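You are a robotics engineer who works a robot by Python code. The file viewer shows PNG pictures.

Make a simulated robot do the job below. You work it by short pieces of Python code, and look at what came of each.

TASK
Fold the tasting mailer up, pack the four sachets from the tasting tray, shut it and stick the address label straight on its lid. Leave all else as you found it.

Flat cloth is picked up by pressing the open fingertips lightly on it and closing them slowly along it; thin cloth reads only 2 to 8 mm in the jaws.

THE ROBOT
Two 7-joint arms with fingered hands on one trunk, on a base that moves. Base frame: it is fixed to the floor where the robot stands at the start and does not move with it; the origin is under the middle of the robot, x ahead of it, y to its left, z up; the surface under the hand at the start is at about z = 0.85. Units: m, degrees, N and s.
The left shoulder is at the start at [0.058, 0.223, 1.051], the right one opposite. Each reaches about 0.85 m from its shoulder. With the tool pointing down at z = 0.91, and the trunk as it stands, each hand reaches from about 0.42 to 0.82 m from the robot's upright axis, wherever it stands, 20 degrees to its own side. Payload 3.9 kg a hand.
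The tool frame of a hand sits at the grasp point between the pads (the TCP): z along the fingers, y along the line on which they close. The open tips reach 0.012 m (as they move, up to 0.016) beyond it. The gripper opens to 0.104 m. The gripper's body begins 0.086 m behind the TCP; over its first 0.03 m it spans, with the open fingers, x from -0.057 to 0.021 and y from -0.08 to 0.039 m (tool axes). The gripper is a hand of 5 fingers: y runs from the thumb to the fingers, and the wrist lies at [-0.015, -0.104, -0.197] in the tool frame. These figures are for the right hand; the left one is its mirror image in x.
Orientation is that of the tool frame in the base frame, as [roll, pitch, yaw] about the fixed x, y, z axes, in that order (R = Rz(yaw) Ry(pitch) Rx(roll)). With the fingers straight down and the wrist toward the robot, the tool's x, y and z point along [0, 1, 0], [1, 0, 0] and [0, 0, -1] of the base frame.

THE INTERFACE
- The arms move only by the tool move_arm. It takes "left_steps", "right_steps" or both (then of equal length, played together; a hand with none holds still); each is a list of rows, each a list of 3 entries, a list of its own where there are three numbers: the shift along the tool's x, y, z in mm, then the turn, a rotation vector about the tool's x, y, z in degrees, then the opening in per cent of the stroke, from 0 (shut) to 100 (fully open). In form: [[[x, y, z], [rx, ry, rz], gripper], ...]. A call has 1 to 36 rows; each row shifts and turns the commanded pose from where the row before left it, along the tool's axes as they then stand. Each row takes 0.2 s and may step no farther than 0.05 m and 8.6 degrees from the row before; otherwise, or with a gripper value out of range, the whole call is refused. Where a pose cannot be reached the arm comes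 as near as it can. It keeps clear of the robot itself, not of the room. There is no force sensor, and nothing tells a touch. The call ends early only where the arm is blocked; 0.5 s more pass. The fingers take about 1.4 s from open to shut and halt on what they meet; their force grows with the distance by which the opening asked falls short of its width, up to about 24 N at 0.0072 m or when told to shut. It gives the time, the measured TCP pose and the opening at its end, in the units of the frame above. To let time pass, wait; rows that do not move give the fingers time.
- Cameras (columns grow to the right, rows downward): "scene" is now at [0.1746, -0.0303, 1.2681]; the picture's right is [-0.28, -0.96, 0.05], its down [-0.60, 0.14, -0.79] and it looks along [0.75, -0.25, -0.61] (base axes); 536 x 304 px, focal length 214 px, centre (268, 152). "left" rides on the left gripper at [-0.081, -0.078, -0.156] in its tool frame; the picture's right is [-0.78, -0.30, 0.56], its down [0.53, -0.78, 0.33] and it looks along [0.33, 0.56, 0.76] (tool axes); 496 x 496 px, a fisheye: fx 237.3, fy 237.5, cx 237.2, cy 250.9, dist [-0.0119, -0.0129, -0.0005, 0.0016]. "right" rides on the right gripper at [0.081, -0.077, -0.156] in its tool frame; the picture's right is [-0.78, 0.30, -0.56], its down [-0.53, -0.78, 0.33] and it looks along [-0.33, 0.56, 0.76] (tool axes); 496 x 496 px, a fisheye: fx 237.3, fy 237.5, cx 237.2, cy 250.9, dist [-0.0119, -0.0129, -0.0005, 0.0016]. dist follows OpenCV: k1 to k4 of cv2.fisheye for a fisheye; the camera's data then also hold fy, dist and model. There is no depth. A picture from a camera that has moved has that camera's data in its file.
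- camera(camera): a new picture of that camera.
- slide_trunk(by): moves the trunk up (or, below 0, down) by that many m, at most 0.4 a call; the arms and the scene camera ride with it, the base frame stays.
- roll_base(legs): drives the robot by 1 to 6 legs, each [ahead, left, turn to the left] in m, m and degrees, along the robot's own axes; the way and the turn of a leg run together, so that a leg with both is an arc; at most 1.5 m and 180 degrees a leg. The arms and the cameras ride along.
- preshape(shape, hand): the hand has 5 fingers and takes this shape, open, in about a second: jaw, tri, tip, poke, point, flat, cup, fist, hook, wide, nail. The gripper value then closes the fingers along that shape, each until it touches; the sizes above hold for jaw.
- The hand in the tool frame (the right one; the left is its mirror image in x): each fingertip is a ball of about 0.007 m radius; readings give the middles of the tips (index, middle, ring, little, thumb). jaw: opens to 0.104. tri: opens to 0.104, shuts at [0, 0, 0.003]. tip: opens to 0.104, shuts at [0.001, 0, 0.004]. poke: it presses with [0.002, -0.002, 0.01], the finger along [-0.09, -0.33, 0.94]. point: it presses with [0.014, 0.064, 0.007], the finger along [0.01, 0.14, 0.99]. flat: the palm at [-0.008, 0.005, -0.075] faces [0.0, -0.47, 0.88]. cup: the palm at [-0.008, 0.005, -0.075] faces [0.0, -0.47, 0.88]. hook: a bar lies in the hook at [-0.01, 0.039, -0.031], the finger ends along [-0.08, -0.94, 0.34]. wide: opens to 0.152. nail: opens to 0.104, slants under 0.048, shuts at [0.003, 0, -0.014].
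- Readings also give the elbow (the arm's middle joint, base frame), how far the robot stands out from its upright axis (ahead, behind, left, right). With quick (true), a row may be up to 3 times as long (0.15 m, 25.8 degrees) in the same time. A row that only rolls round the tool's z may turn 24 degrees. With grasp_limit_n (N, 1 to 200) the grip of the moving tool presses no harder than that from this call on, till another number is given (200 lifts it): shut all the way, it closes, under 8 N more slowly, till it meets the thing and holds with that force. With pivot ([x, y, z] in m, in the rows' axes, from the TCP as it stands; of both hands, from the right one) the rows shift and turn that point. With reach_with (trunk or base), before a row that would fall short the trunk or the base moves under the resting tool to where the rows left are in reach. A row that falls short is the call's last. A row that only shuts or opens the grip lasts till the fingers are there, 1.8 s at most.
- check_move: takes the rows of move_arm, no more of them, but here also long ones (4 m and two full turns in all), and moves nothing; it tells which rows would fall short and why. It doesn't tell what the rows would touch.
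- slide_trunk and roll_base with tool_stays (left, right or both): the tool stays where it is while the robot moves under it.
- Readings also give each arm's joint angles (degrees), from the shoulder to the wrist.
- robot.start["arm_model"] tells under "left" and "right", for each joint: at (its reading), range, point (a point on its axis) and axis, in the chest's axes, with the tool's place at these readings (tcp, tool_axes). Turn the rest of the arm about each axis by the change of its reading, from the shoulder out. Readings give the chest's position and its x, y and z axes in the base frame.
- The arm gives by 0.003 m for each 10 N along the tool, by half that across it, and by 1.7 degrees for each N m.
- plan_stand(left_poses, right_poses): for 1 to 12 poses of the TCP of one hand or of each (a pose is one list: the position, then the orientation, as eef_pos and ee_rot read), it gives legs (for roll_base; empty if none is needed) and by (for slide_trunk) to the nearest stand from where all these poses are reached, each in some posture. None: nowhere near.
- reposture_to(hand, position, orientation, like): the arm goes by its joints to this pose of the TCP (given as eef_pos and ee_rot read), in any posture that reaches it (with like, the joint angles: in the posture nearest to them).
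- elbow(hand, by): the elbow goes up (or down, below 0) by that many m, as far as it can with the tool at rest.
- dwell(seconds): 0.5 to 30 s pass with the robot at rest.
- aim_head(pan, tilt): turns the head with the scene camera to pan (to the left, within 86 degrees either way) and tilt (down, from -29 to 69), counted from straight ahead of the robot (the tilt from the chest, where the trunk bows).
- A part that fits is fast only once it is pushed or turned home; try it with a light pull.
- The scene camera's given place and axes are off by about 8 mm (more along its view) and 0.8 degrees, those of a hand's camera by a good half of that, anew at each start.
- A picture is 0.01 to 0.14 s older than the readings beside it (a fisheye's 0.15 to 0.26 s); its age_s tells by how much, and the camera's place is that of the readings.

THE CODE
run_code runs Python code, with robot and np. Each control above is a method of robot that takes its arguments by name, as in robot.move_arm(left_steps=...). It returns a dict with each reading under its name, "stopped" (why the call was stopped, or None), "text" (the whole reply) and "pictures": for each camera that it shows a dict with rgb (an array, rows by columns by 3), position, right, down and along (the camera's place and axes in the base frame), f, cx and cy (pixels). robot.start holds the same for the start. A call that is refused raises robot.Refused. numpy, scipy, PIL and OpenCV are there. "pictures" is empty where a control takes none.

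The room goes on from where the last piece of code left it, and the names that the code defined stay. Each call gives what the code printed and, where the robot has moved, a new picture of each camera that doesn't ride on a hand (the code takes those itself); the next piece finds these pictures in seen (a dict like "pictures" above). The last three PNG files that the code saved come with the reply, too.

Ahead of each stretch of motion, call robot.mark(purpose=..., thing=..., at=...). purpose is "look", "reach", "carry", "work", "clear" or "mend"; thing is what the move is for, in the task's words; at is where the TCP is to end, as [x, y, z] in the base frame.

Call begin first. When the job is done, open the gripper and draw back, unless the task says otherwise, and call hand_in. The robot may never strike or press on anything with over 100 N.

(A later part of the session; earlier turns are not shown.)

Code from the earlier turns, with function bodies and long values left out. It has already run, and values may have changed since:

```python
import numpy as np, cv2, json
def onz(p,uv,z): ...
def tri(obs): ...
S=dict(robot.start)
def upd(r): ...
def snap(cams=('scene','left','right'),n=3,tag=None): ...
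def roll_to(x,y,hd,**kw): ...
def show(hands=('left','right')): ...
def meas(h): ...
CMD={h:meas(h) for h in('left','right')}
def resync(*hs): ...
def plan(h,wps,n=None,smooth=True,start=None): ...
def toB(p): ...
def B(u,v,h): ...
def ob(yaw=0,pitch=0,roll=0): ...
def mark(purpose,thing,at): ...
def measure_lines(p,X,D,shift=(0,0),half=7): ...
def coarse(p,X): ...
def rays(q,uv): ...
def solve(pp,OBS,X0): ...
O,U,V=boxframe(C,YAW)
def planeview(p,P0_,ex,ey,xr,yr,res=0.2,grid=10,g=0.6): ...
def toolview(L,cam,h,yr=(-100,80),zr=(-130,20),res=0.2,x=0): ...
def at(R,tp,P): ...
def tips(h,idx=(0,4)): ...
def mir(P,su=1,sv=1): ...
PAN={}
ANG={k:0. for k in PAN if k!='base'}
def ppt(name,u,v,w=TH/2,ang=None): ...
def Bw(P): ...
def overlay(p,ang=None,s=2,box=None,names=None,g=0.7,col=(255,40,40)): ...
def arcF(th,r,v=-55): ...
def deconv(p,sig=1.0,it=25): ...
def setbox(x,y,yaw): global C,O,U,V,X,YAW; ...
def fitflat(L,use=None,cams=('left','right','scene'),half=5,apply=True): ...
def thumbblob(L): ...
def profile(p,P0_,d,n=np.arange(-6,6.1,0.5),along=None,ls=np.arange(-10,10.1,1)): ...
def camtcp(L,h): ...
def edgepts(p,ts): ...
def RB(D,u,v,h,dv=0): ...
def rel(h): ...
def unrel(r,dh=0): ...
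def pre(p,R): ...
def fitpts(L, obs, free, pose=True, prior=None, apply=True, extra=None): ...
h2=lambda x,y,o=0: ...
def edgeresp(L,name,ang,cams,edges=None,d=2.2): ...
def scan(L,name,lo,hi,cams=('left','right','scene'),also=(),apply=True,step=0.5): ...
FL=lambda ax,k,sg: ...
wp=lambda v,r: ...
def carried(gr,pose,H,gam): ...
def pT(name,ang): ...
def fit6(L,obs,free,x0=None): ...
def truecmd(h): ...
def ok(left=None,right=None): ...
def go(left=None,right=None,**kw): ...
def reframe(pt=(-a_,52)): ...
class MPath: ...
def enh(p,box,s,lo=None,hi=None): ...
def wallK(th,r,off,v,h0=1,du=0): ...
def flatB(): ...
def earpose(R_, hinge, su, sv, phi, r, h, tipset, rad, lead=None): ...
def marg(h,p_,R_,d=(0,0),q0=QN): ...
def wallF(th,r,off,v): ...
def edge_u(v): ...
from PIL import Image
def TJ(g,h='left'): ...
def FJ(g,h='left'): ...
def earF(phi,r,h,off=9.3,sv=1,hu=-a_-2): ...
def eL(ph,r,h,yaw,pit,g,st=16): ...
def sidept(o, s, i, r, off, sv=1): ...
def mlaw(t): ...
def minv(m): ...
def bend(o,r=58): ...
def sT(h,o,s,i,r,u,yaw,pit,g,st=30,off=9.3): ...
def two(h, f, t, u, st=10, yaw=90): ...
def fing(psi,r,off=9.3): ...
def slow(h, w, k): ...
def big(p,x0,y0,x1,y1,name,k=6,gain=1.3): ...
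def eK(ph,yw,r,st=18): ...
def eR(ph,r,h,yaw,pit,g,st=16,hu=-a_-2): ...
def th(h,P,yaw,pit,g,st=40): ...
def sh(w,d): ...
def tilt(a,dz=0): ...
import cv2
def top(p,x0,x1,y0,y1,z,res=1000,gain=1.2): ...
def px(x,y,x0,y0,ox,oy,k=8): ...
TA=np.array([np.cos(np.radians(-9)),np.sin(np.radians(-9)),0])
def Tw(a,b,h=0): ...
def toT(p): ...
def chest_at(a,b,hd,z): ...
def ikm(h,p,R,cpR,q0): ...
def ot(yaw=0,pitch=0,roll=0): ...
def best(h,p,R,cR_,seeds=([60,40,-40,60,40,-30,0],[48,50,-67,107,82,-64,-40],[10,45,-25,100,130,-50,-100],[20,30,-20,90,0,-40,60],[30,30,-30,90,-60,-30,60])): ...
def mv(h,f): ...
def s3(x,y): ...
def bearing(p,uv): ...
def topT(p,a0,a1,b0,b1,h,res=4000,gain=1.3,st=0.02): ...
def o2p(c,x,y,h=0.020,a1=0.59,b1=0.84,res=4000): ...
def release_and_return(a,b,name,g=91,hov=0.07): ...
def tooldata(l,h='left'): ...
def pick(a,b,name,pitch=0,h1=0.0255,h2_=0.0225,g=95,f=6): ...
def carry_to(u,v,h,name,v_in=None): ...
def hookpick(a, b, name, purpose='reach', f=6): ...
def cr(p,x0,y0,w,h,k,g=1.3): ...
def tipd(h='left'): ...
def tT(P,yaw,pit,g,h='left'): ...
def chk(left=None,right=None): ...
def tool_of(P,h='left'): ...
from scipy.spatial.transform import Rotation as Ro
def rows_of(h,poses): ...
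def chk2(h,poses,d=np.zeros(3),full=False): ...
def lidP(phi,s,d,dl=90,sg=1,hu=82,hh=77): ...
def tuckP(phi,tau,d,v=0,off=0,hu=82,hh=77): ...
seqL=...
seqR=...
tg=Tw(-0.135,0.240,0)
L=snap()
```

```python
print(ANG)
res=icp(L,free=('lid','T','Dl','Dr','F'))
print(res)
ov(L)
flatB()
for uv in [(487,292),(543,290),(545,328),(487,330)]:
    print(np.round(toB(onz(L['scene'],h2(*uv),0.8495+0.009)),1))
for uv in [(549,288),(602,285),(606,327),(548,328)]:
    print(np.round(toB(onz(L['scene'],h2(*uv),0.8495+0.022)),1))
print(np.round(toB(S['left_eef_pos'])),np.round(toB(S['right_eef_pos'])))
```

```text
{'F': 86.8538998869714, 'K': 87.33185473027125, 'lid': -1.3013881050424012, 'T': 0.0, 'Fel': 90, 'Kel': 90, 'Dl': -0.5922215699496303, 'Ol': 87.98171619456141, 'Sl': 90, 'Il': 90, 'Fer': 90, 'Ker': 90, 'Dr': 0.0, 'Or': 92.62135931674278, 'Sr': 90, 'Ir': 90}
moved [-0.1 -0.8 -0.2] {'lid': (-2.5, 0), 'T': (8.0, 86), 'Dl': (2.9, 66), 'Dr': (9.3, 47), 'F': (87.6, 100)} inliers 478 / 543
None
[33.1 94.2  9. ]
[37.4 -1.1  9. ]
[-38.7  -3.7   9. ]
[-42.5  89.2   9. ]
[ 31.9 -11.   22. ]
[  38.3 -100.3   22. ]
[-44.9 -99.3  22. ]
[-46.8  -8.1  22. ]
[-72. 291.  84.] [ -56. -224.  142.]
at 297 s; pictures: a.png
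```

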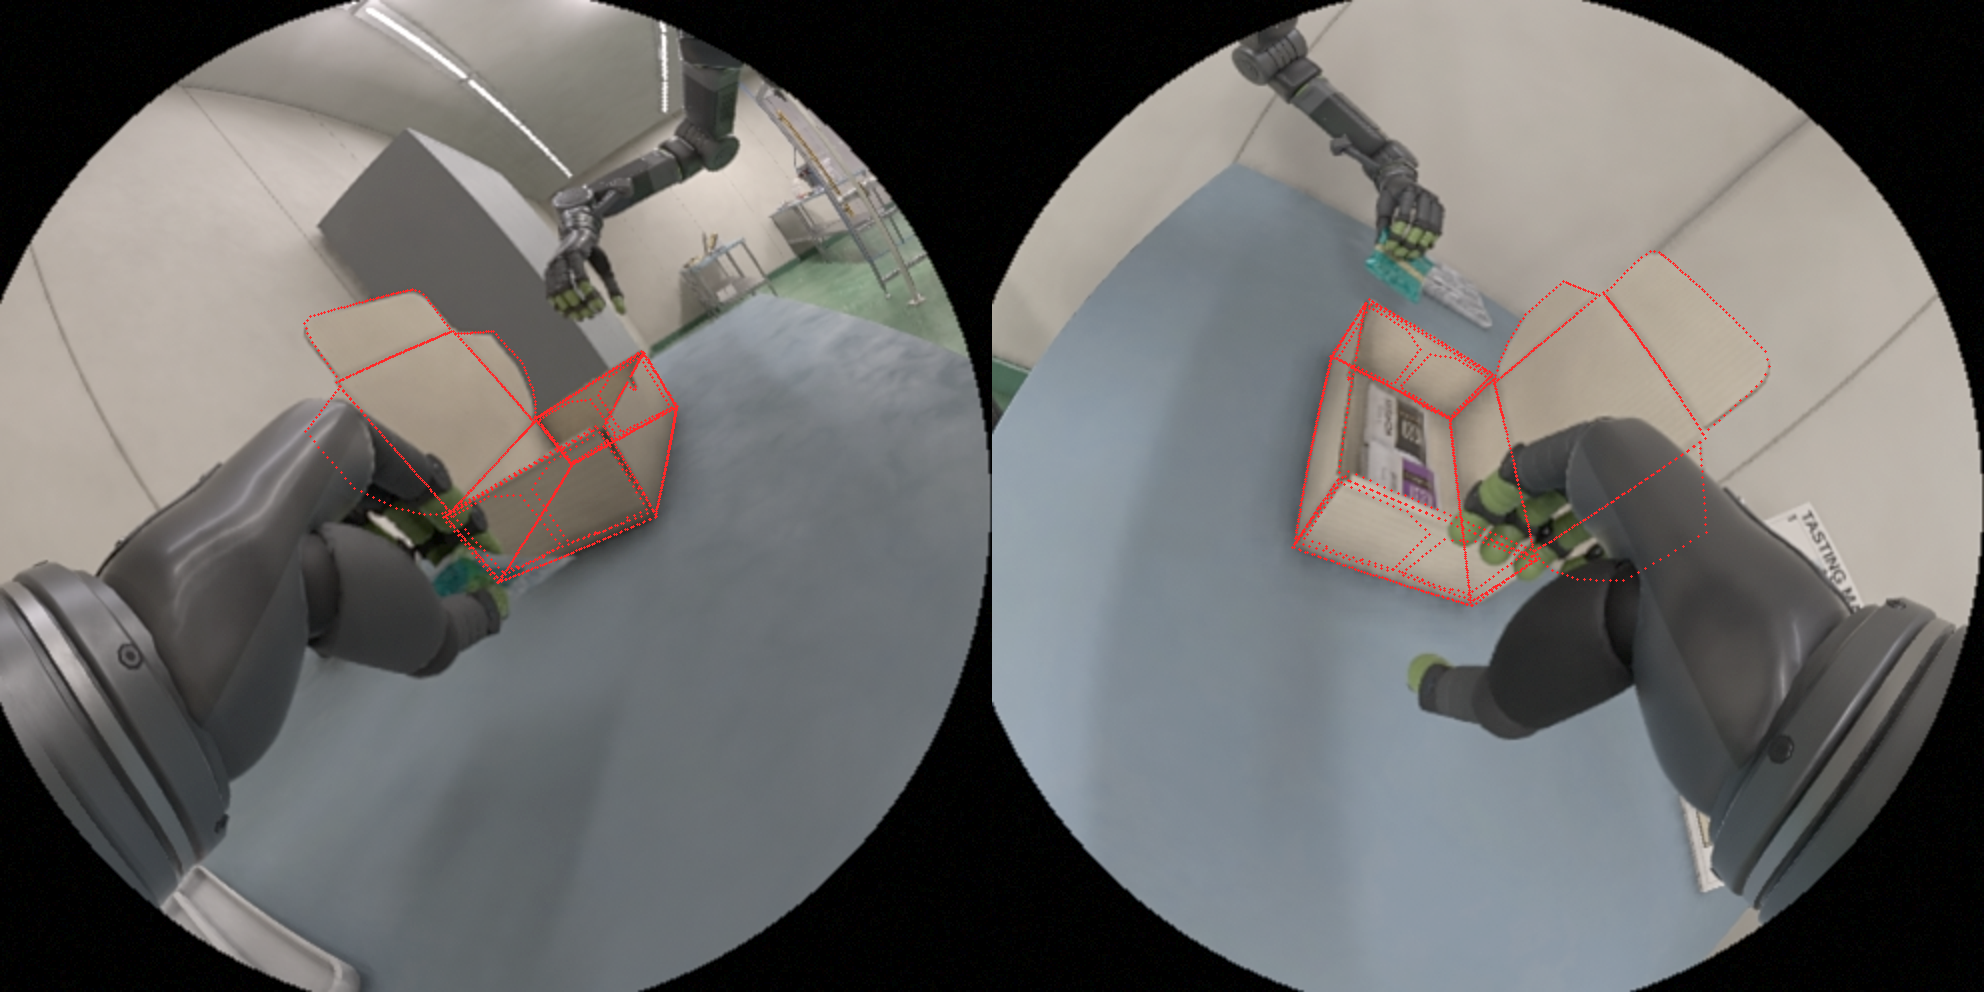

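```python
ANG.update(T=0,Dl=0,Dr=0)
Ry=lambda d: Ro.from_euler('y',d,degrees=True).as_matrix()
Rp=lambda p: ob(-90,p,0)@Ry(12.6)
w=[(B(-50,215,150),ob(-80,22,0)@Ry(6),0),(B(-25,95,150),Rp(-8),0),(B(-23,75,110),Rp(-20),0)]
rows=plan('left',w)
rows+=plan('left',[(B(-23,73,60),Rp(-22),0,18),(B(-23,62,55),Rp(-22),0,8),(B(-23,50,47),Rp(-22),0,8)],start=rows[-1][:3],smooth=False) if False else []
print(len(rows),type(rows[-1]),len(rows[-1]))
w=[(B(-50,215,150),ob(-80,22,0)@Ry(6),0),(B(-25,95,150),Rp(-8),0),(B(-23,75,110),Rp(-20),0),(B(-23,73,60),Rp(-22),0),(B(-23,62,55),Rp(-22),0),(B(-23,50,47),Rp(-22),0)]
rows=slow('left',w,[4,5,2,3,1,2])
print(chk(left=rows))
```

```text
9 <class 'tuple'> 3
OK
at 297 s; pictures: scene
```

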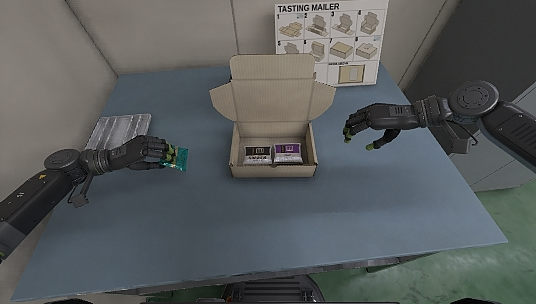

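```python
mark('carry','green sachet',B(-23,50,47))
r=go(left=rows)
L=snap()
print(tipd('left'))
Image.fromarray(cv2.resize(L['left']['rgb'][130:400,110:380],None,fx=3,fy=3,interpolation=cv2.INTER_CUBIC)).save('l.png')
big(L['right'],130,130,290,290,'r.png',k=5)
big(L['scene'],200,100,340,200,'s.png',k=6)
```

```text
left: t=300.6 box [-23.1  45.1  46.7] err(uvz) [-0.1 -4.9 -0.3] rot [ 0.  -0.   0.2] w 0.0095 q [59, 22, -73, 94, -121, 77, 150]
19.3
at 301 s; pictures: scene, l.png, r.png, s.png
```

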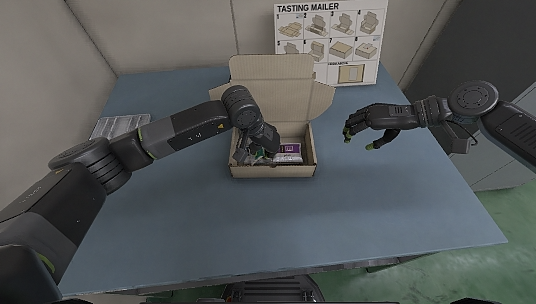

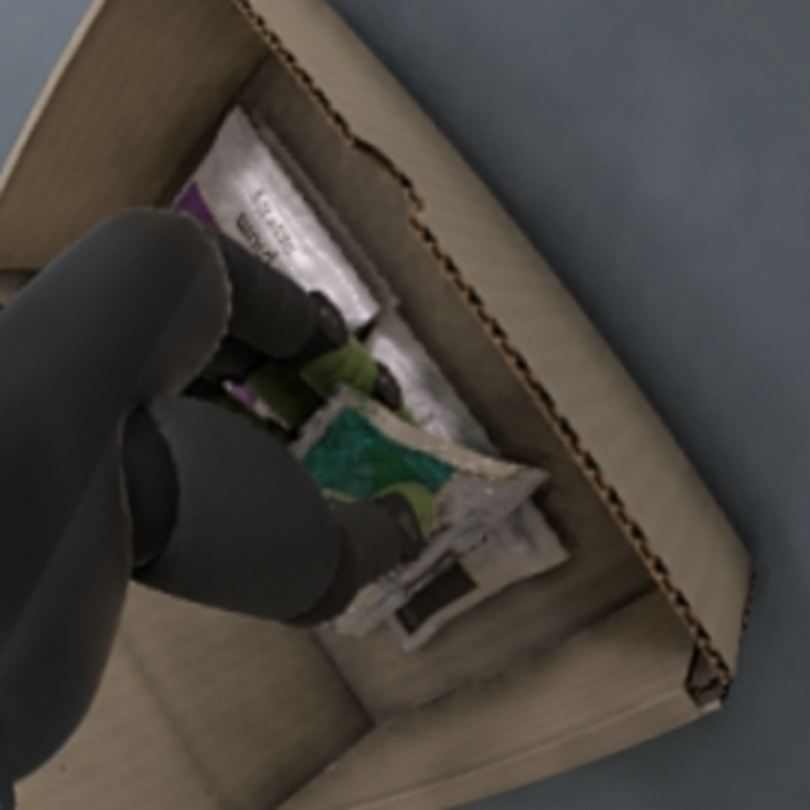

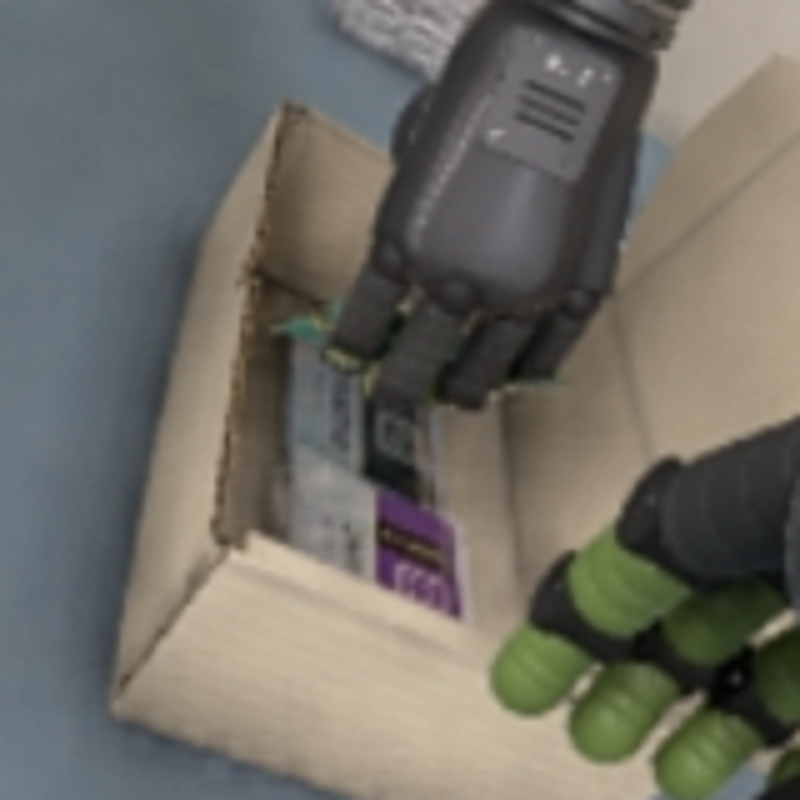

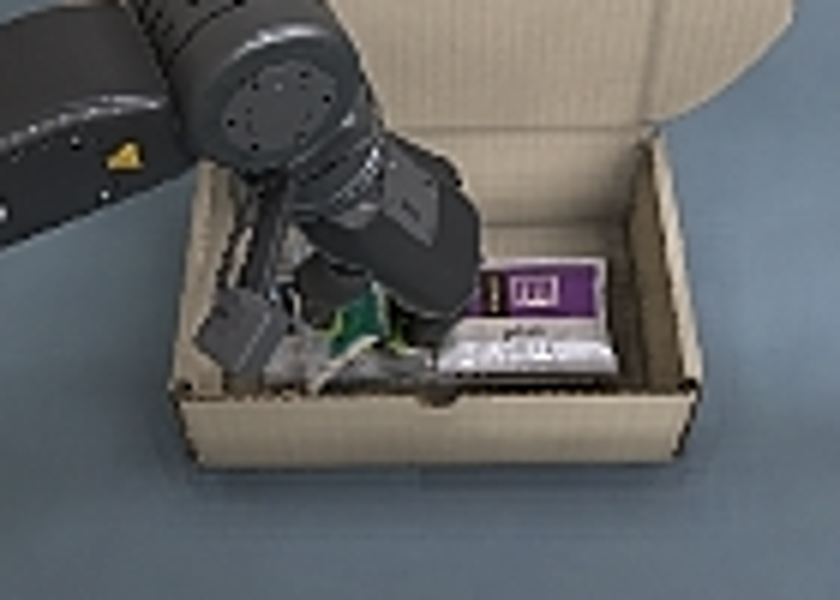

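```python
resync('left')
mark('clear','green sachet',B(-25,40,165))
w=[(B(-23,43,48),Rp(-21),18),(B(-23,32,52),Rp(-19),26),(B(-23,14,72),Rp(-14),26),(B(-25,40,165),ob(-80,5,0)@Ry(8),28)]
rows=slow('left',w,[2,2,2,4])
r=go(left=rows)
L=snap()
Image.fromarray(cv2.resize(L['left']['rgb'][130:400,110:380],None,fx=3,fy=3,interpolation=cv2.INTER_CUBIC)).save('l.png')
big(L['right'],130,130,290,290,'r.png',k=5)
big(L['scene'],200,100,340,200,'s.png',k=6)
```

```text
left: t=303.7 box [-26.8  43.9 163.9] err(uvz) [-1.8  3.9 -1.1] rot [ 0.3 -0.3 -0.4] w 0.0266 q [56, 34, -56, 107, -106, 68, 157]
at 304 s; pictures: scene, l.png, r.png, s.png
```

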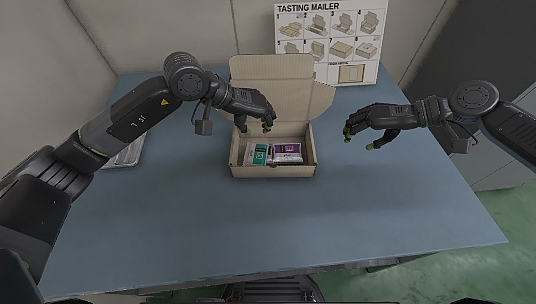

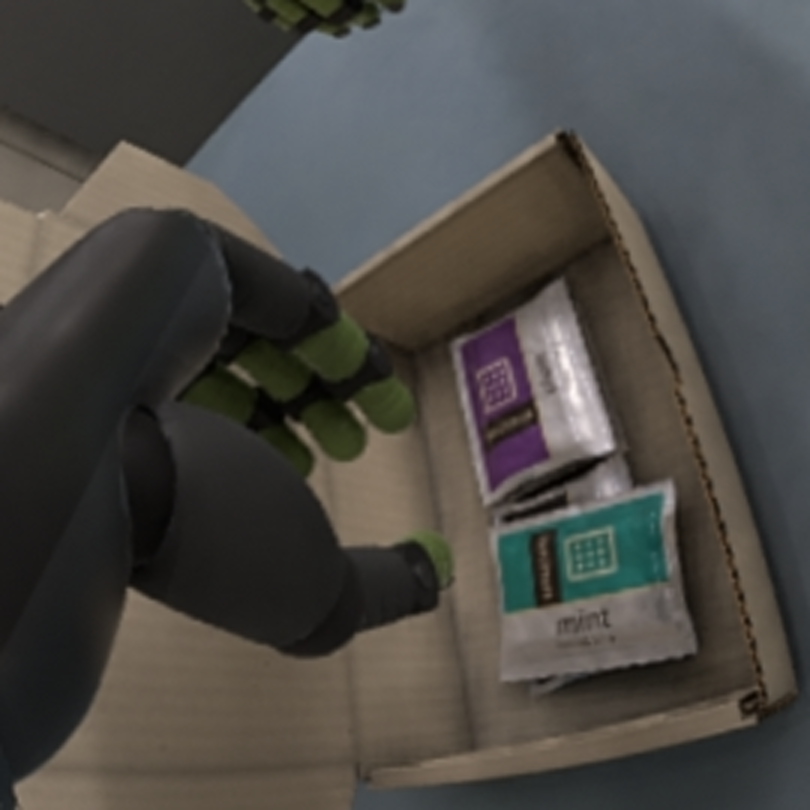

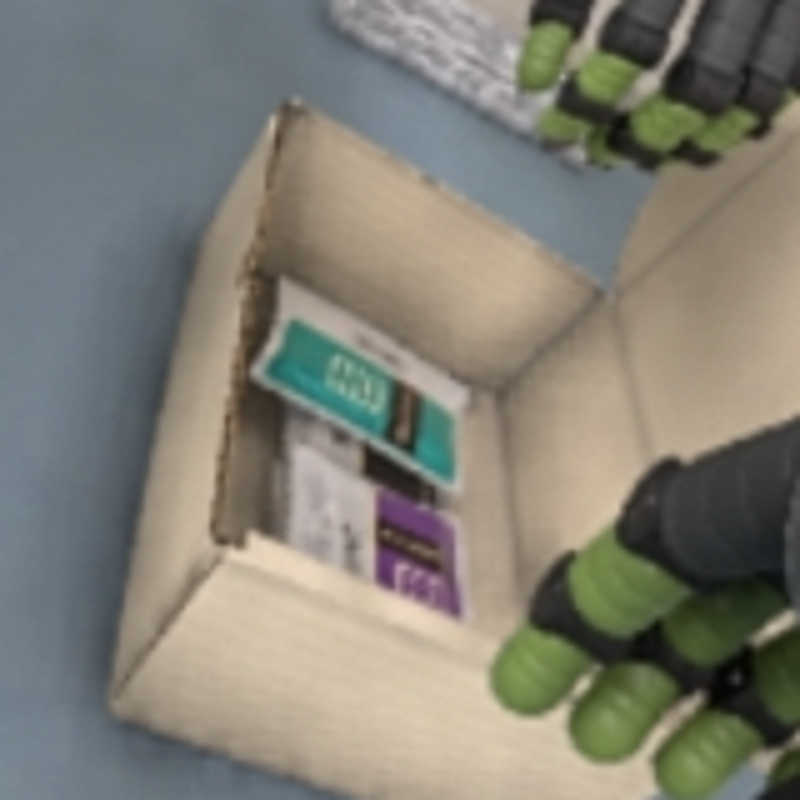

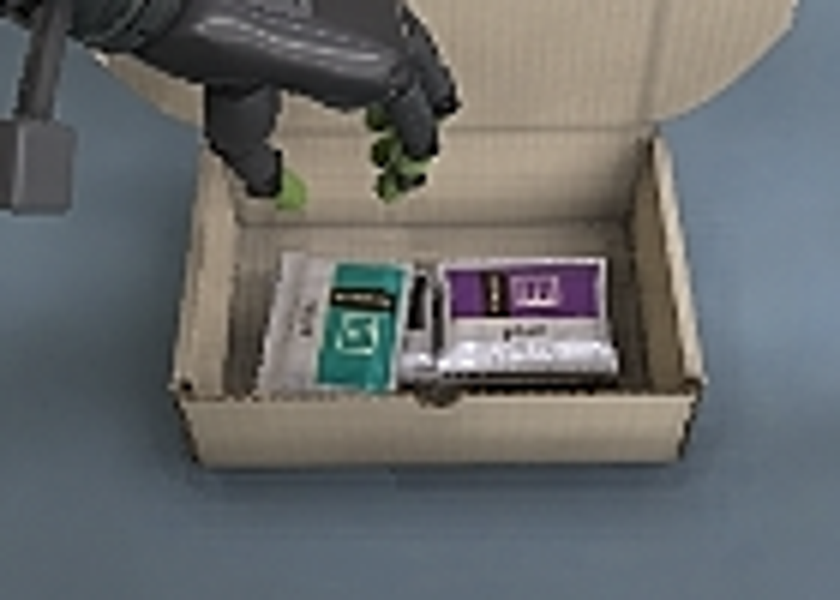

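```python
def lp(x,y): return (110+(x+0.5)/3-0.5,130+(y+0.5)/3-0.5)
def rp(x,y): return (130+(x+0.5)/5-0.5,130+(y+0.5)/5-0.5)
def sp(x,y): return (200+(x+0.5)/6-0.5,100+(y+0.5)/6-0.5)
for nm,obs in [('near right',[(L['left'],lp(674,481)),(L['right'],rp(250,375))]),('near left',[(L['left'],lp(697,652)),(L['right'],rp(280,277))]),('far right',[(L['left'],lp(491,527)),(L['right'],rp(455,492)),(L['scene'],sp(413,262))]),('far left',[(L['left'],lp(502,680)),(L['right'],rp(470,390)),(L['scene'],sp(282,252))])]:
    P,e=tri(obs); print(nm,np.round(toB(P),1),e)
ANG.update(T=5,Dr=5,Dl=2)
icp(L,free=('lid','T','Dl','Dr','F'))
print(np.round([ANG[k] for k in ('F','K','lid','T','Dl','Dr')],1))
for nm,uv in [('lid',[(0,0)])]: pass
print(PAN['lid'],PAN['T'],PAN['K'],PAN['Dl'],sep='\n')
flatB()
```

```text
near right [-58.6  21.5  18.5] [array([-0.9,  0.2]), array([-0.6, -0.2])]
near left [-50.2  93.7  18.1] [array([-0., -0.]), array([ 0., -0.])]
far right [32.8  8.2 21.8] [array([-0.2, -0.3]), array([0.5, 0.1]), array([-0.2,  0.4])]
far left [44.1 81.7 19.2] [array([-0.4, -0. ]), array([-0.5,  0. ]), array([-0. , -0.2])]
moved [1.6 2.4 0.1] {'lid': (-4.3, 0), 'T': (14.6, 65), 'Dl': (2.9, 67), 'Dr': (7.4, 66), 'F': (85.1, 71)} inliers 425 / 538
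[85.1 87.3 -4.3 14.6  2.9  7.4]
('K', (154.3, 0), (0, -1, 0), [(154.3, -112), (154.3, 112), (309.5, 112), (309.5, -112)])
('lid', (309.5, 0), (0, -1, 0), [(309.5, -108), (309.5, 108), (365, 107), (376, 102), (381, 90), (381, -90), (376, -102), (365, -107)])
('base', (79.3, 0), (0, -1, 0), [(79.3, -120.3), (79.3, 120.3), (154.3, 120.3), (154.3, -120.3)])
('lid', (0, 112), (1, 0, 0), [(156, 112), (159, 122), (169, 139), (189, 159), (222, 179), (282, 179), (304, 112)])
at 304 s; pictures: none, as the robot has not moved
```

```python
setbox(0.6812,-0.1344,-14.58)
ANG.update(F=87,K=87.3,lid=-2,T=8,Dl=3,Dr=8)
for k in range(2):
    icp(L,free=('lid','T','Dl','Dr'),cams=('right','scene'))
print(np.round([ANG[k] for k in ('F','K','lid','T','Dl','Dr')],1))
ov(L)
print(np.round(toB(np.array([0.6812,-0.1344,0.8495])),1))
for nm,u,v in [('lid',154.3,0),('lid',309.5,0),('T',381,0),('Dl',275,179),('Dr',275,-179),('Dl',275,112)]:
    print(nm,np.round(toB(ppt(nm,u,v)),1))
flatB()
Image.fromarray(cv2.resize(L['scene']['rgb'][30:190,180:360],None,fx=5,fy=5,interpolation=cv2.INTER_CUBIC)).save('s.png')
```

```text
moved [ 2.5  0.6 -0.3] {'lid': (-3.4, 0), 'T': (13.2, 66), 'Dl': (3.4, 30), 'Dr': (4.7, 49)} inliers 307 / 380
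moved [ 0.6  1.  -0.1] {'lid': (-3.5, 0), 'T': (11.9, 65), 'Dl': (2.9, 29), 'Dr': (5.8, 52)} inliers 302 / 367
[87.  87.3 -3.5 11.9  2.9  5.8]
[-3.1 -1.7  0. ]
lid [79326.3 21347.3 75067.2]
lid [ 95454.5  25659.4 229366.7]
T [ 88568.1  23818.2 300510.5]
Dl [ 42386.2 196668.5 195433.3]
Dr [ 131526.1 -149630.2  195793.7]
Dl [ 62940.6 132900.3 195066.9]
at 304 s; pictures: a.png, s.png
```

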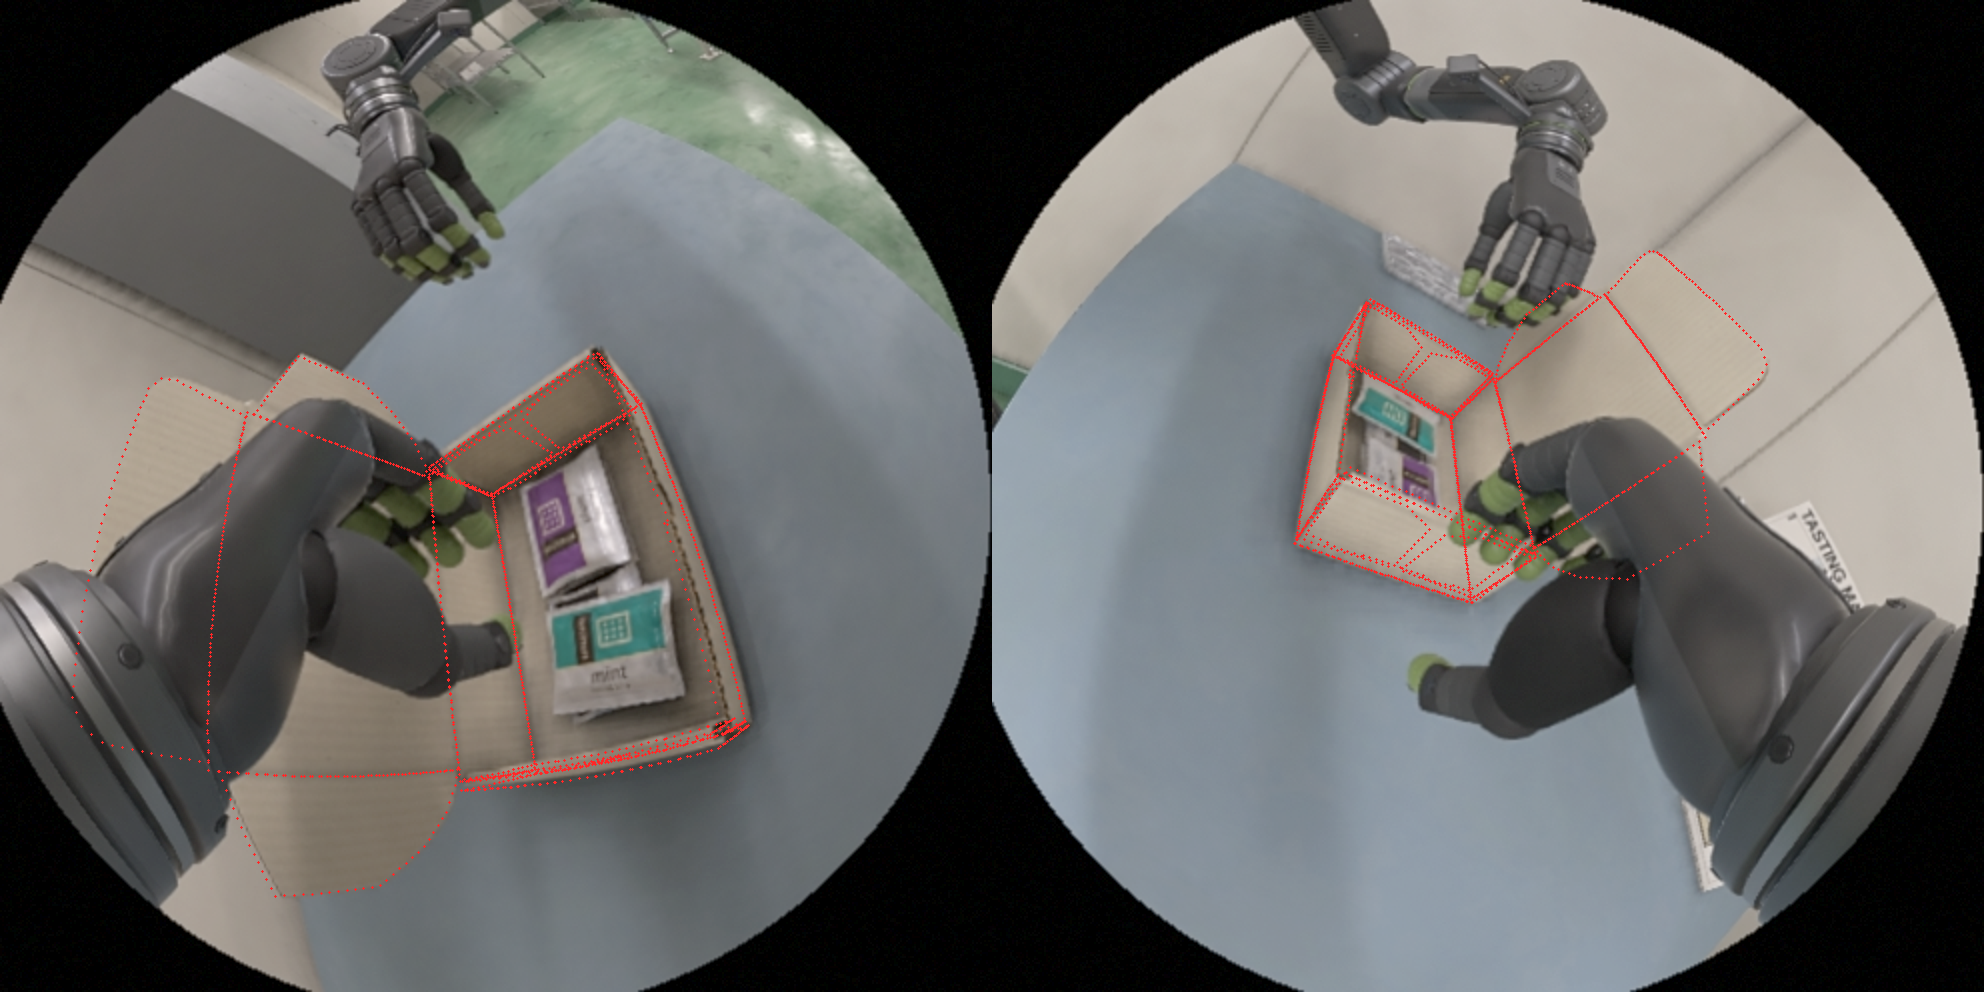

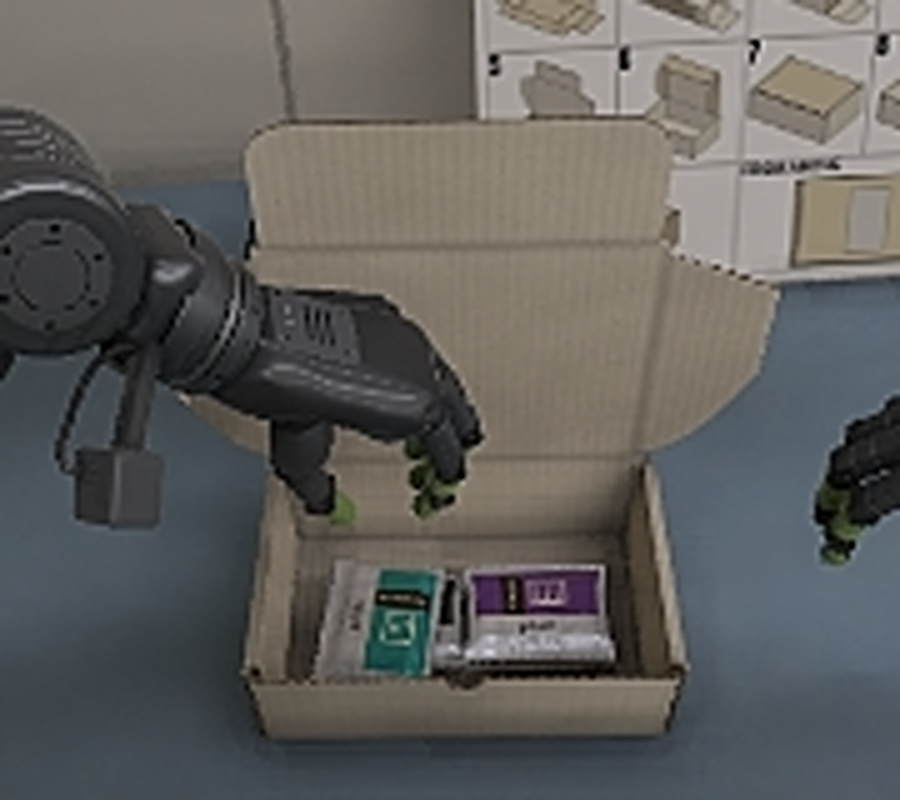

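```python
setbox(0.6812+0.0012,-0.1344+0.0004,-14.7)
ANG.update(F=87,K=87.3,lid=-3,T=10,Dl=3,Dr=7)
for nm,u,v in [('lid',154.3,0),('lid',309.5,0),('T',381,0),('Dl',275,179),('Dr',275,-179),('Dl',275,112)]:
    print(nm,np.round(ppt(nm,u,v),1))
resync()
HU,HH=82.5,75.5
def lidP(phi,s,d,dl=90,sg=1,off=0):
    f=np.radians(phi); e=np.radians(dl)
    ld=np.array([-np.sin(f),0,np.cos(f)]); n=np.array([-np.cos(f),0,-np.sin(f)]); o=np.array([0,sg,0])
    return np.array([HU,sg*112,HH])+s*ld+d*(np.cos(e)*o+np.sin(e)*n)+off*(np.sin(e)*o-np.cos(e)*n)
def tuckP(phi,tau,d,v=0,off=0):
    f=np.radians(phi); e=np.radians(phi+tau)
    return np.array([HU-155*np.sin(f)-d*np.sin(e)+off*np.cos(e),v,HH+155*np.cos(f)+d*np.cos(e)+off*np.sin(e)])
print(tuckP(-5.7,10,71),tuckP(-5.7,10,55))
RL_=62
seqL=[(B(-10,130,200),ob(-55,5,-15),35),(B(45,225,205),ob(0,0,-RL_),40),(B(*lidP(3,120,44,3)),ob(0,0,-RL_),0),(B(*lidP(3,120,44,25)),ob(45,0,-RL_),0),(B(*lidP(3,120,44,50)),ob(60,0,-RL_),0),(B(*lidP(3,120,44,95)),ob(60,0,-RL_),0),(B(*lidP(3,120,60,95,1,14)),ob(5,0,-RL_),0),(B(*lidP(30,120,60,95,1,14)),ob(5,0,-RL_),0),(B(-60,125,105),ob(5,0,-RL_),0),(B(20,170,150),ob(-40,10,-30),0),(B(95,30,130),ob(-80,10,0),0),(B(95,30,50),ob(-80,10,0),0)]
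seqR=[(B(0,-130,320),ob(40,15,0),35),(B(76,0,338),ob(0,12,0),35),(B(*tuckP(-5,10,55)),ob(0,10,0),0),(B(*tuckP(8,35,55)),ob(0,60,0),0),(B(*tuckP(13,75,55)),ob(0,88,0),0),(B(-40,-20,290),ob(0,65,0),30),(B(0,-190,260),ob(10,25,40),30),(B(45,-225,205),ob(0,0,RL_),30),(B(*lidP(3,120,44,3,-1)),ob(0,0,RL_),0),(B(*lidP(3,120,44,25,-1)),ob(-45,0,RL_),0),(B(*lidP(3,120,44,50,-1)),ob(-60,0,RL_),0),(B(*lidP(3,120,44,95,-1)),ob(-60,0,RL_),0),(B(*lidP(3,120,60,95,-1,14)),ob(-5,0,RL_),0),(B(-60,-125,105),ob(-5,0,RL_),0),(B(-60,-100,230),ob(20,20,30),90),(B(-50,0,210),ob(10,25,0),90),(B(-20,0,115),ob(10,25,0),90)]
print(chk2('left',seqL)); print(chk2('right',seqR))
```

```text
lid [82.8  0.  77.4]
lid [ 98.2   0.  231.8]
T [ 92.9   0.  303.1]
Dl [ 91.3 178.9 197.9]
Dr [  86.7 -178.5  198.3]
Dl [ 94.8 112.  197.5]
[ 92.57107161   0.         300.53375782] [ 93.77073123   0.         284.57879569]
left hand would fall short: row 3, 4, 5, 6, 7, 8, 9, 10 (row 3: the arm would meet the robot's body; short by 0.05 m and 0.0 degrees; another posture of the arm reaches t
every row is in reach
at 304 s; pictures: scene
```

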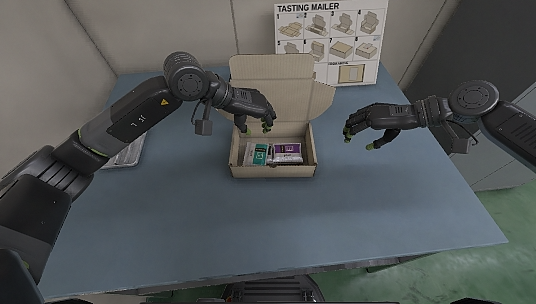

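```python
cRn=(np.array(S['chest position']),np.array(S['chest axes']).T)
for i,x in enumerate(seqL[:9]):
    print(i+1,best('left',x[0],x[1],cRn))
for x in seqR[7:14]:
    print('R',best('right',x[0],x[1],cRn))
print(chk2('left',seqL[:4],full=True))
tail=lambda rl:[(B(45,225,205),ob(0,0,-rl),40),(B(*lidP(3,120,44,3)),ob(0,0,-rl),0),(B(*lidP(3,120,44,25)),ob(45,0,-rl),0),(B(*lidP(3,120,44,50)),ob(60,0,-rl),0),(B(*lidP(3,120,44,95)),ob(60,0,-rl),0),(B(*lidP(3,120,60,95,1,14)),ob(5,0,-rl),0),(B(*lidP(30,120,60,95,1,14)),ob(5,0,-rl),0),(B(-60,125,105),ob(5,0,-rl),0),(B(20,170,150),ob(-40,10,-30),0),(B(95,30,130),ob(-80,10,0),0),(B(95,30,50),ob(-80,10,0),0)]
for rl in (62,70,80):
  for nm,mid in [('direct',[]),('pitch30',[(B(-10,150,200),ob(-60,35,-10),35)]),('pitch45',[(B(-10,170,200),ob(-65,45,0),35),(B(20,210,205),ob(-30,40,-40),35)]),('p25',[(B(-10,170,200),ob(-40,25,-15),35)]),('roll',[(B(-10,150,200),ob(-60,10,-40),35)]),('yaw',[(B(-30,150,200),ob(-10,0,0),35)])]:
    print(rl,nm,chk2('left',mid+tail(rl))[:140])
```

```text
1 44(j4) el[0.13,0.67,0.29] [59, 45, -51, 100, 90, -69, -6]
2 49(j4) el[0.04,0.70,0.21] [27, 49, -18, 95, 96, -50, 29]
3 51(j4) el[0.07,0.65,0.19] [33, 39, -24, 93, 83, -48, 36]
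4 23(j4) el[-0.00,0.53,0.10] [13, 14, -14, 121, 0, -64, 90]
5 21(j4) el[-0.02,0.48,0.09] [12, 5, -22, 123, -26, -73, 102]
6 21(j4) el[-0.02,0.46,0.09] [12, 3, -27, 123, -31, -76, 105]
7 32(j4) el[0.03,0.66,0.17] [21, 40, -22, 112, 63, -45, 58]
8 27(j4) el[-0.02,0.68,0.17] [10, 43, -22, 117, 60, -38, 57]
9 27(j4) el[-0.05,0.69,0.17] [2, 46, -23, 117, 60, -29, 53]
R 51(j4) el[-0.06,-0.23,0.22] [27, 49, -17, 93, 98, -51, 26]
R 52(j4) el[-0.02,-0.20,0.20] [33, 40, -23, 92, 86, -49, 33]
R 23(j4) el[-0.07,-0.07,0.10] [13, 15, -12, 121, 3, -63, 89]
R 20(j4) el[-0.07,-0.01,0.09] [11, 6, -19, 124, -23, -72, 100]
R 20(j4) el[-0.07,0.00,0.09] [11, 4, -25, 124, -29, -75, 103]
R 33(j4) el[-0.07,-0.20,0.18] [21, 42, -21, 111, 67, -44, 55]
R 28(j4) el[-0.15,-0.22,0.18] [2, 49, -23, 116, 66, -27, 49]
left hand would fall short: row 3, 4 (row 3: the arm would meet the robot's body; short by 0.05 m and 0.0 degrees; another posture of the arm reaches the last pose; with reach_with the robot looks for a place from which the rows are in reach)
left fingertips at the last pose, as now bent (base frame): [[0.798, 0.003, 1.047], [0.795, 0.01, 1.032], [0.789, 0.02, 1.019], [0.782, 0.036, 1.013], [0.759, -0.016, 1.043]]
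62 direct every row is in reach
62 pitch30 every row is in reach
62 pitch45 every row is in reach
62 p25 left hand would fall short: row 3, 4, 5, 6, 7, 8, 9, 10 (row 3: the arm would meet the robot's body; short by 0.051 m and 0.0 degrees; anoth
62 roll every row is in reach
62 yaw left hand would fall short: row 1, 2, 3, 4, 5, 6, 7, 8, 9, 10 (row 1: joint 5, 7 at its end (1 is at the shoulder); short by 0.029 m and 19.
70 direct every row is in reach
70 pitch30 every row is in reach
70 pitch45 every row is in reach
70 p25 left hand would fall short: row 2, 3, 4, 5, 6, 7, 8, 9, 10 (row 2: joint 6, 7 at its end (1 is at the shoulder); short by 0.007 m and 6.0 de
70 roll every row is in reach
70 yaw left hand would fall short: row 1, 2, 3, 4, 5, 6, 7, 8, 9, 10 (row 1: joint 5, 7 at its end (1 is at the shoulder); short by 0.029 m and 19.
80 direct every row is in reach
80 pitch30 every row is in reach
80 pitch45 every row is in reach
80 p25 left hand would fall short: row 2, 3, 4, 5, 6, 7, 8, 9, 10 (row 2: joint 6, 7 at its end (1 is at the shoulder); short by 0.011 m and 10.0 d
80 roll every row is in reach
80 yaw left hand would fall short: row 1, 2, 3, 4, 5, 6, 7, 8, 9, 10 (row 1: joint 5, 7 at its end (1 is at the shoulder); short by 0.029 m and 19.
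at 304 s; pictures: scene
```

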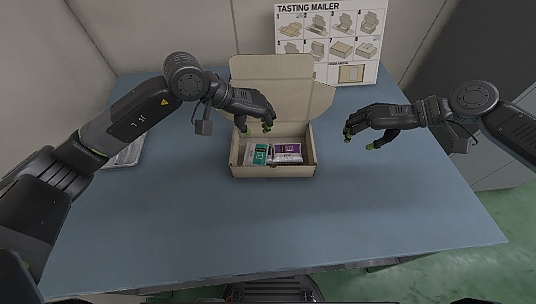

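```python
wl=[(B(-10,150,200),ob(-60,10,-40),35),(B(55,232,205),ob(0,0,-RL_),40)]
wr=[(B(0,-130,320),ob(40,15,0),38),(B(82,0,342),ob(0,12,0),38)]
n=max(len(plan('left',wl)),len(plan('right',wr)))
l=plan('left',wl,n=n); r_=plan('right',wr,n=n)
print(n,chk(l,r_))
for x in l[::2]: print(np.round(toB(x[0])))
for x in r_[::2]: print(np.round(toB(x[0])))
```

```text
15 OK
[-28.  59. 171.]
[-25.  91. 184.]
[-20. 121. 194.]
[-11. 147. 200.]
[  0. 171. 202.]
[ 15. 193. 204.]
[ 34. 214. 205.]
[ 55. 232. 205.]
[ -50. -215.  175.]
[ -36. -190.  239.]
[ -20. -163.  289.]
[  -3. -135.  318.]
[  16. -104.  328.]
[ 36. -72. 335.]
[ 58. -37. 340.]
[ 82.   0. 342.]
at 304 s; pictures: scene
```

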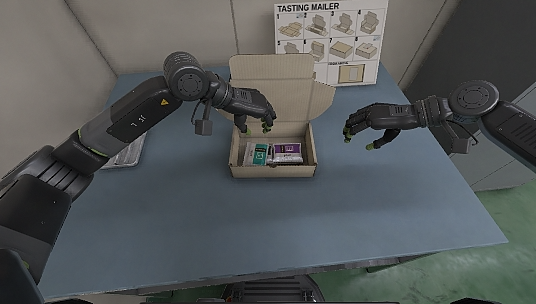

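```python
def hsph(h,g):
    w=1.04*g; P=[]
    def seg(a,b,ra,rb,nm,n=3):
        for t in np.linspace(0,1,n): P.append((np.array(a)*(1-t)+np.array(b)*t,ra*(1-t)+rb*t,nm))
    for nm,x,dz in (('idx',6,0),('mid',-11,0),('ring',-28,-4),('lit',-43,-18)):
        tip=(x,w/2+7.5,4+dz); dip=(x,20+0.42*w,-10-0.08*w+dz); pip=(x*1.05,32+0.28*w,-36-0.08*w+dz*0.6); mcp=(x*1.05+3,27,-82+dz*0.3)
        seg(tip,dip,8,9,nm+'_d'); seg(dip,pip,9,10,nm+'_m'); seg(pip,mcp,10,12,nm+'_p',4)
    seg((0,-w/2-8,3),(2,-w*0.38-22,-22),8.3,10,'th_d'); seg((2,-w*0.38-22,-22),(3,-42-0.15*w,-58),10,14,'th_m',4); seg((3,-42-0.15*w,-58),(0,-52,-100),14,22,'th_p',4)
    seg((-18,-5,-112),(-18,-50,-145),36,38,'palm'); seg((-18,-50,-145),(-15,-104,-197),38,45,'wrist'); P.append((np.array((86,-77,-156)),26,'cam'))
    C_=np.array([p[0] for p in P],float)
    if h=='left': C_[:,0]*=-1
    return C_,np.array([p[1] for p in P]),[p[2] for p in P]
from matplotlib.path import Path as _P
```

```text
Traceback (most recent call last):
  File "code158", line 13, in <module>
    from matplotlib.path import Path as _P
ModuleNotFoundError: No module named 'matplotlib'
at 304 s; pictures: none, as the robot has not moved
```

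```python
_samp={}
def psamp(nm,st=4.0):
    if nm not in _samp:
        poly=np.array(PAN[nm][3],np.float32); lo=poly.min(0); hi=poly.max(0); pts=[]
        for u in np.arange(lo[0],hi[0]+1e-6,st):
            for v in np.arange(lo[1],hi[1]+1e-6,st):
                if cv2.pointPolygonTest(poly,(float(u),float(v)),False)>=0: pts.append((u,v))
        for a_,b_ in zip(poly,np.roll(poly,-1,0)):
            for t in np.linspace(0,1,max(2,int(np.linalg.norm(b_-a_)/2))): pts.append(tuple(a_+(b_-a_)*t))
        _samp[nm]=np.array(pts,float)
    return _samp[nm]
def cloud(names=('F','K','lid','T','Dl','Dr','Ol','Or','Sl','Sr'),**ang):
    A=dict(ANG); A.update(ang); out={}
    for nm in names:
        o=np.array(ppt(nm,0,0,0,A)); e1=np.array(ppt(nm,1,0,0,A))-o; e2=np.array(ppt(nm,0,1,0,A))-o
        s=psamp(nm); out[nm]=o+s[:,:1]*e1+s[:,1:]*e2
    return out
def clear(h,pose,cl,top=2):
    C_,r,nm=hsph(h,pose[2]); W=np.array([toB(pose[0]+pose[1]@c/1000) for c in C_]); res=[]
    for k,P in cl.items():
        d=np.sqrt(((W[:,None,:]-P[None])**2).sum(-1)).min(1)-r-1; i=d.argmin(); res.append((round(float(d[i]),1),k,nm[i]))
    d=W[:,2]-r; i=d.argmin(); res.append((round(float(d[i]),1),'table',nm[i]))
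    return sorted(res)[:top]
cl=cloud()
wl=[(B(-45,165,200),ob(-60,10,-40),35),(B(50,240,205),ob(0,0,-RL_),40)]
n=15
l=plan('left',wl,n=n); r_=plan('right',wr,n=n)
for a_,b_ in zip(l,r_): print(clear('left',a_,cl,1),clear('right',b_,cl,1))
print(chk(l,r_)); print(chk2('left',wl+tail(62)[1:]))
```

```text
[(70.1, 'lid', 'lit_m')] [(82.3, 'Dr', 'lit_d')]
[(68.0, 'lid', 'lit_m')] [(79.0, 'Dr', 'lit_d')]
[(64.0, 'T', 'lit_p')] [(84.8, 'Dr', 'lit_d')]
[(62.9, 'Dl', 'lit_m')] [(91.6, 'T', 'ring_d')]
[(59.0, 'Dl', 'lit_m')] [(82.5, 'T', 'ring_d')]
[(55.1, 'Dl', 'lit_m')] [(74.3, 'T', 'ring_d')]
[(50.7, 'Dl', 'lit_p')] [(65.0, 'T', 'ring_d')]
[(48.8, 'Dl', 'lit_m')] [(55.5, 'T', 'ring_d')]
[(50.5, 'Dl', 'lit_m')] [(47.5, 'T', 'ring_d')]
[(56.8, 'Dl', 'lit_m')] [(40.1, 'T', 'ring_d')]
[(60.6, 'Dl', 'ring_m')] [(35.7, 'T', 'mid_d')]
[(58.5, 'Dl', 'mid_d')] [(32.2, 'T', 'mid_d')]
[(54.1, 'Dl', 'idx_d')] [(30.7, 'T', 'mid_d')]
[(48.1, 'Dl', 'idx_d')] [(31.4, 'T', 'idx_d')]
[(47.8, 'Dl', 'idx_d')] [(34.4, 'T', 'mid_d')]
OK
every row is in reach
at 304 s; pictures: scene
```

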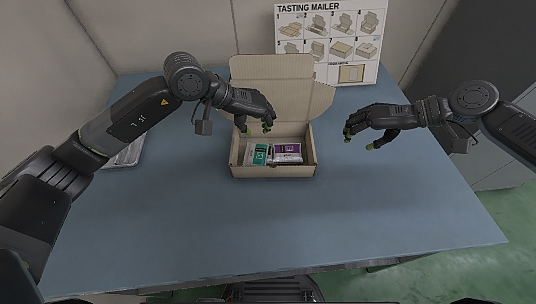

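```python
mark('reach','mailer tuck flap',B(82,0,342))
r=go(left=l,right=r_)
show()
L=snap()
icp(L,free=('lid','T','Dl','Dr'))
print(np.round([ANG[k] for k in ('F','K','lid','T','Dl','Dr')],1))
for nm,u,v in [('lid',154.3,0),('lid',309.5,0),('T',381,0),('Dl',275,179),('Dr',275,-179),('Dl',275,112)]:
    print(nm,np.round(ppt(nm,u,v),1))
ov(L); flatB()
print(np.round(toB(S['left_eef_pos']),1),np.round(toB(S['right_eef_pos']),1))
```

```text
left: t=308.0 box [ 50.2 240.3 204.3] err(uvz) [ 0.2  0.3 -0.7] rot [-0.4  0.1  0.2] w 0.039 q [74, 68, -91, 93, -26, 23, 174]
right: t=308.0 box [ 81.6   3.1 342.3] err(uvz) [-0.4  3.1  0.3] rot [ 0.2 -0.1 -0. ] w 0.0398 q [86, 15, -65, 94, 39, -97, 64]
t 308.0 stopped: None base [0.2267, -0.0069, -15.1] chest [0.2011, 0.003, 1.2572]
  left [0.7919, 0.0857, 1.0538] [-179.7, 62.4, 75.8] w 0.039 jaw q [73.9, 68.4, -91.0, 93.1, -26.0, 23.1, 173.8]
  right [0.7621, -0.1517, 1.1918] [167.9, -0.2, 75.3] w 0.0398 jaw q [85.9, 14.7, -65.0, 94.3, 39.3, -97.0, 64.3]
moved [-3.  -0.3 -0.3] {'lid': (-1.7, 0), 'T': (3.9, 108), 'Dl': (1.4, 142), 'Dr': (0.0, 110)} inliers 710 / 781
[87.  87.3 -1.7  3.9  1.4  0. ]
lid [82.8  0.  75.9]
lid [ 94.7   0.  230.7]
T [ 95.3   0.  302.2]
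Dl [ 90.4 179.  196.4]
Dr [  92.  -179.   196.3]
Dl [ 92.  112.  196.3]
[ 51.9 240.9 204.3] [ 84.5   3.8 342.3]
at 308 s; pictures: scene, a.png
```

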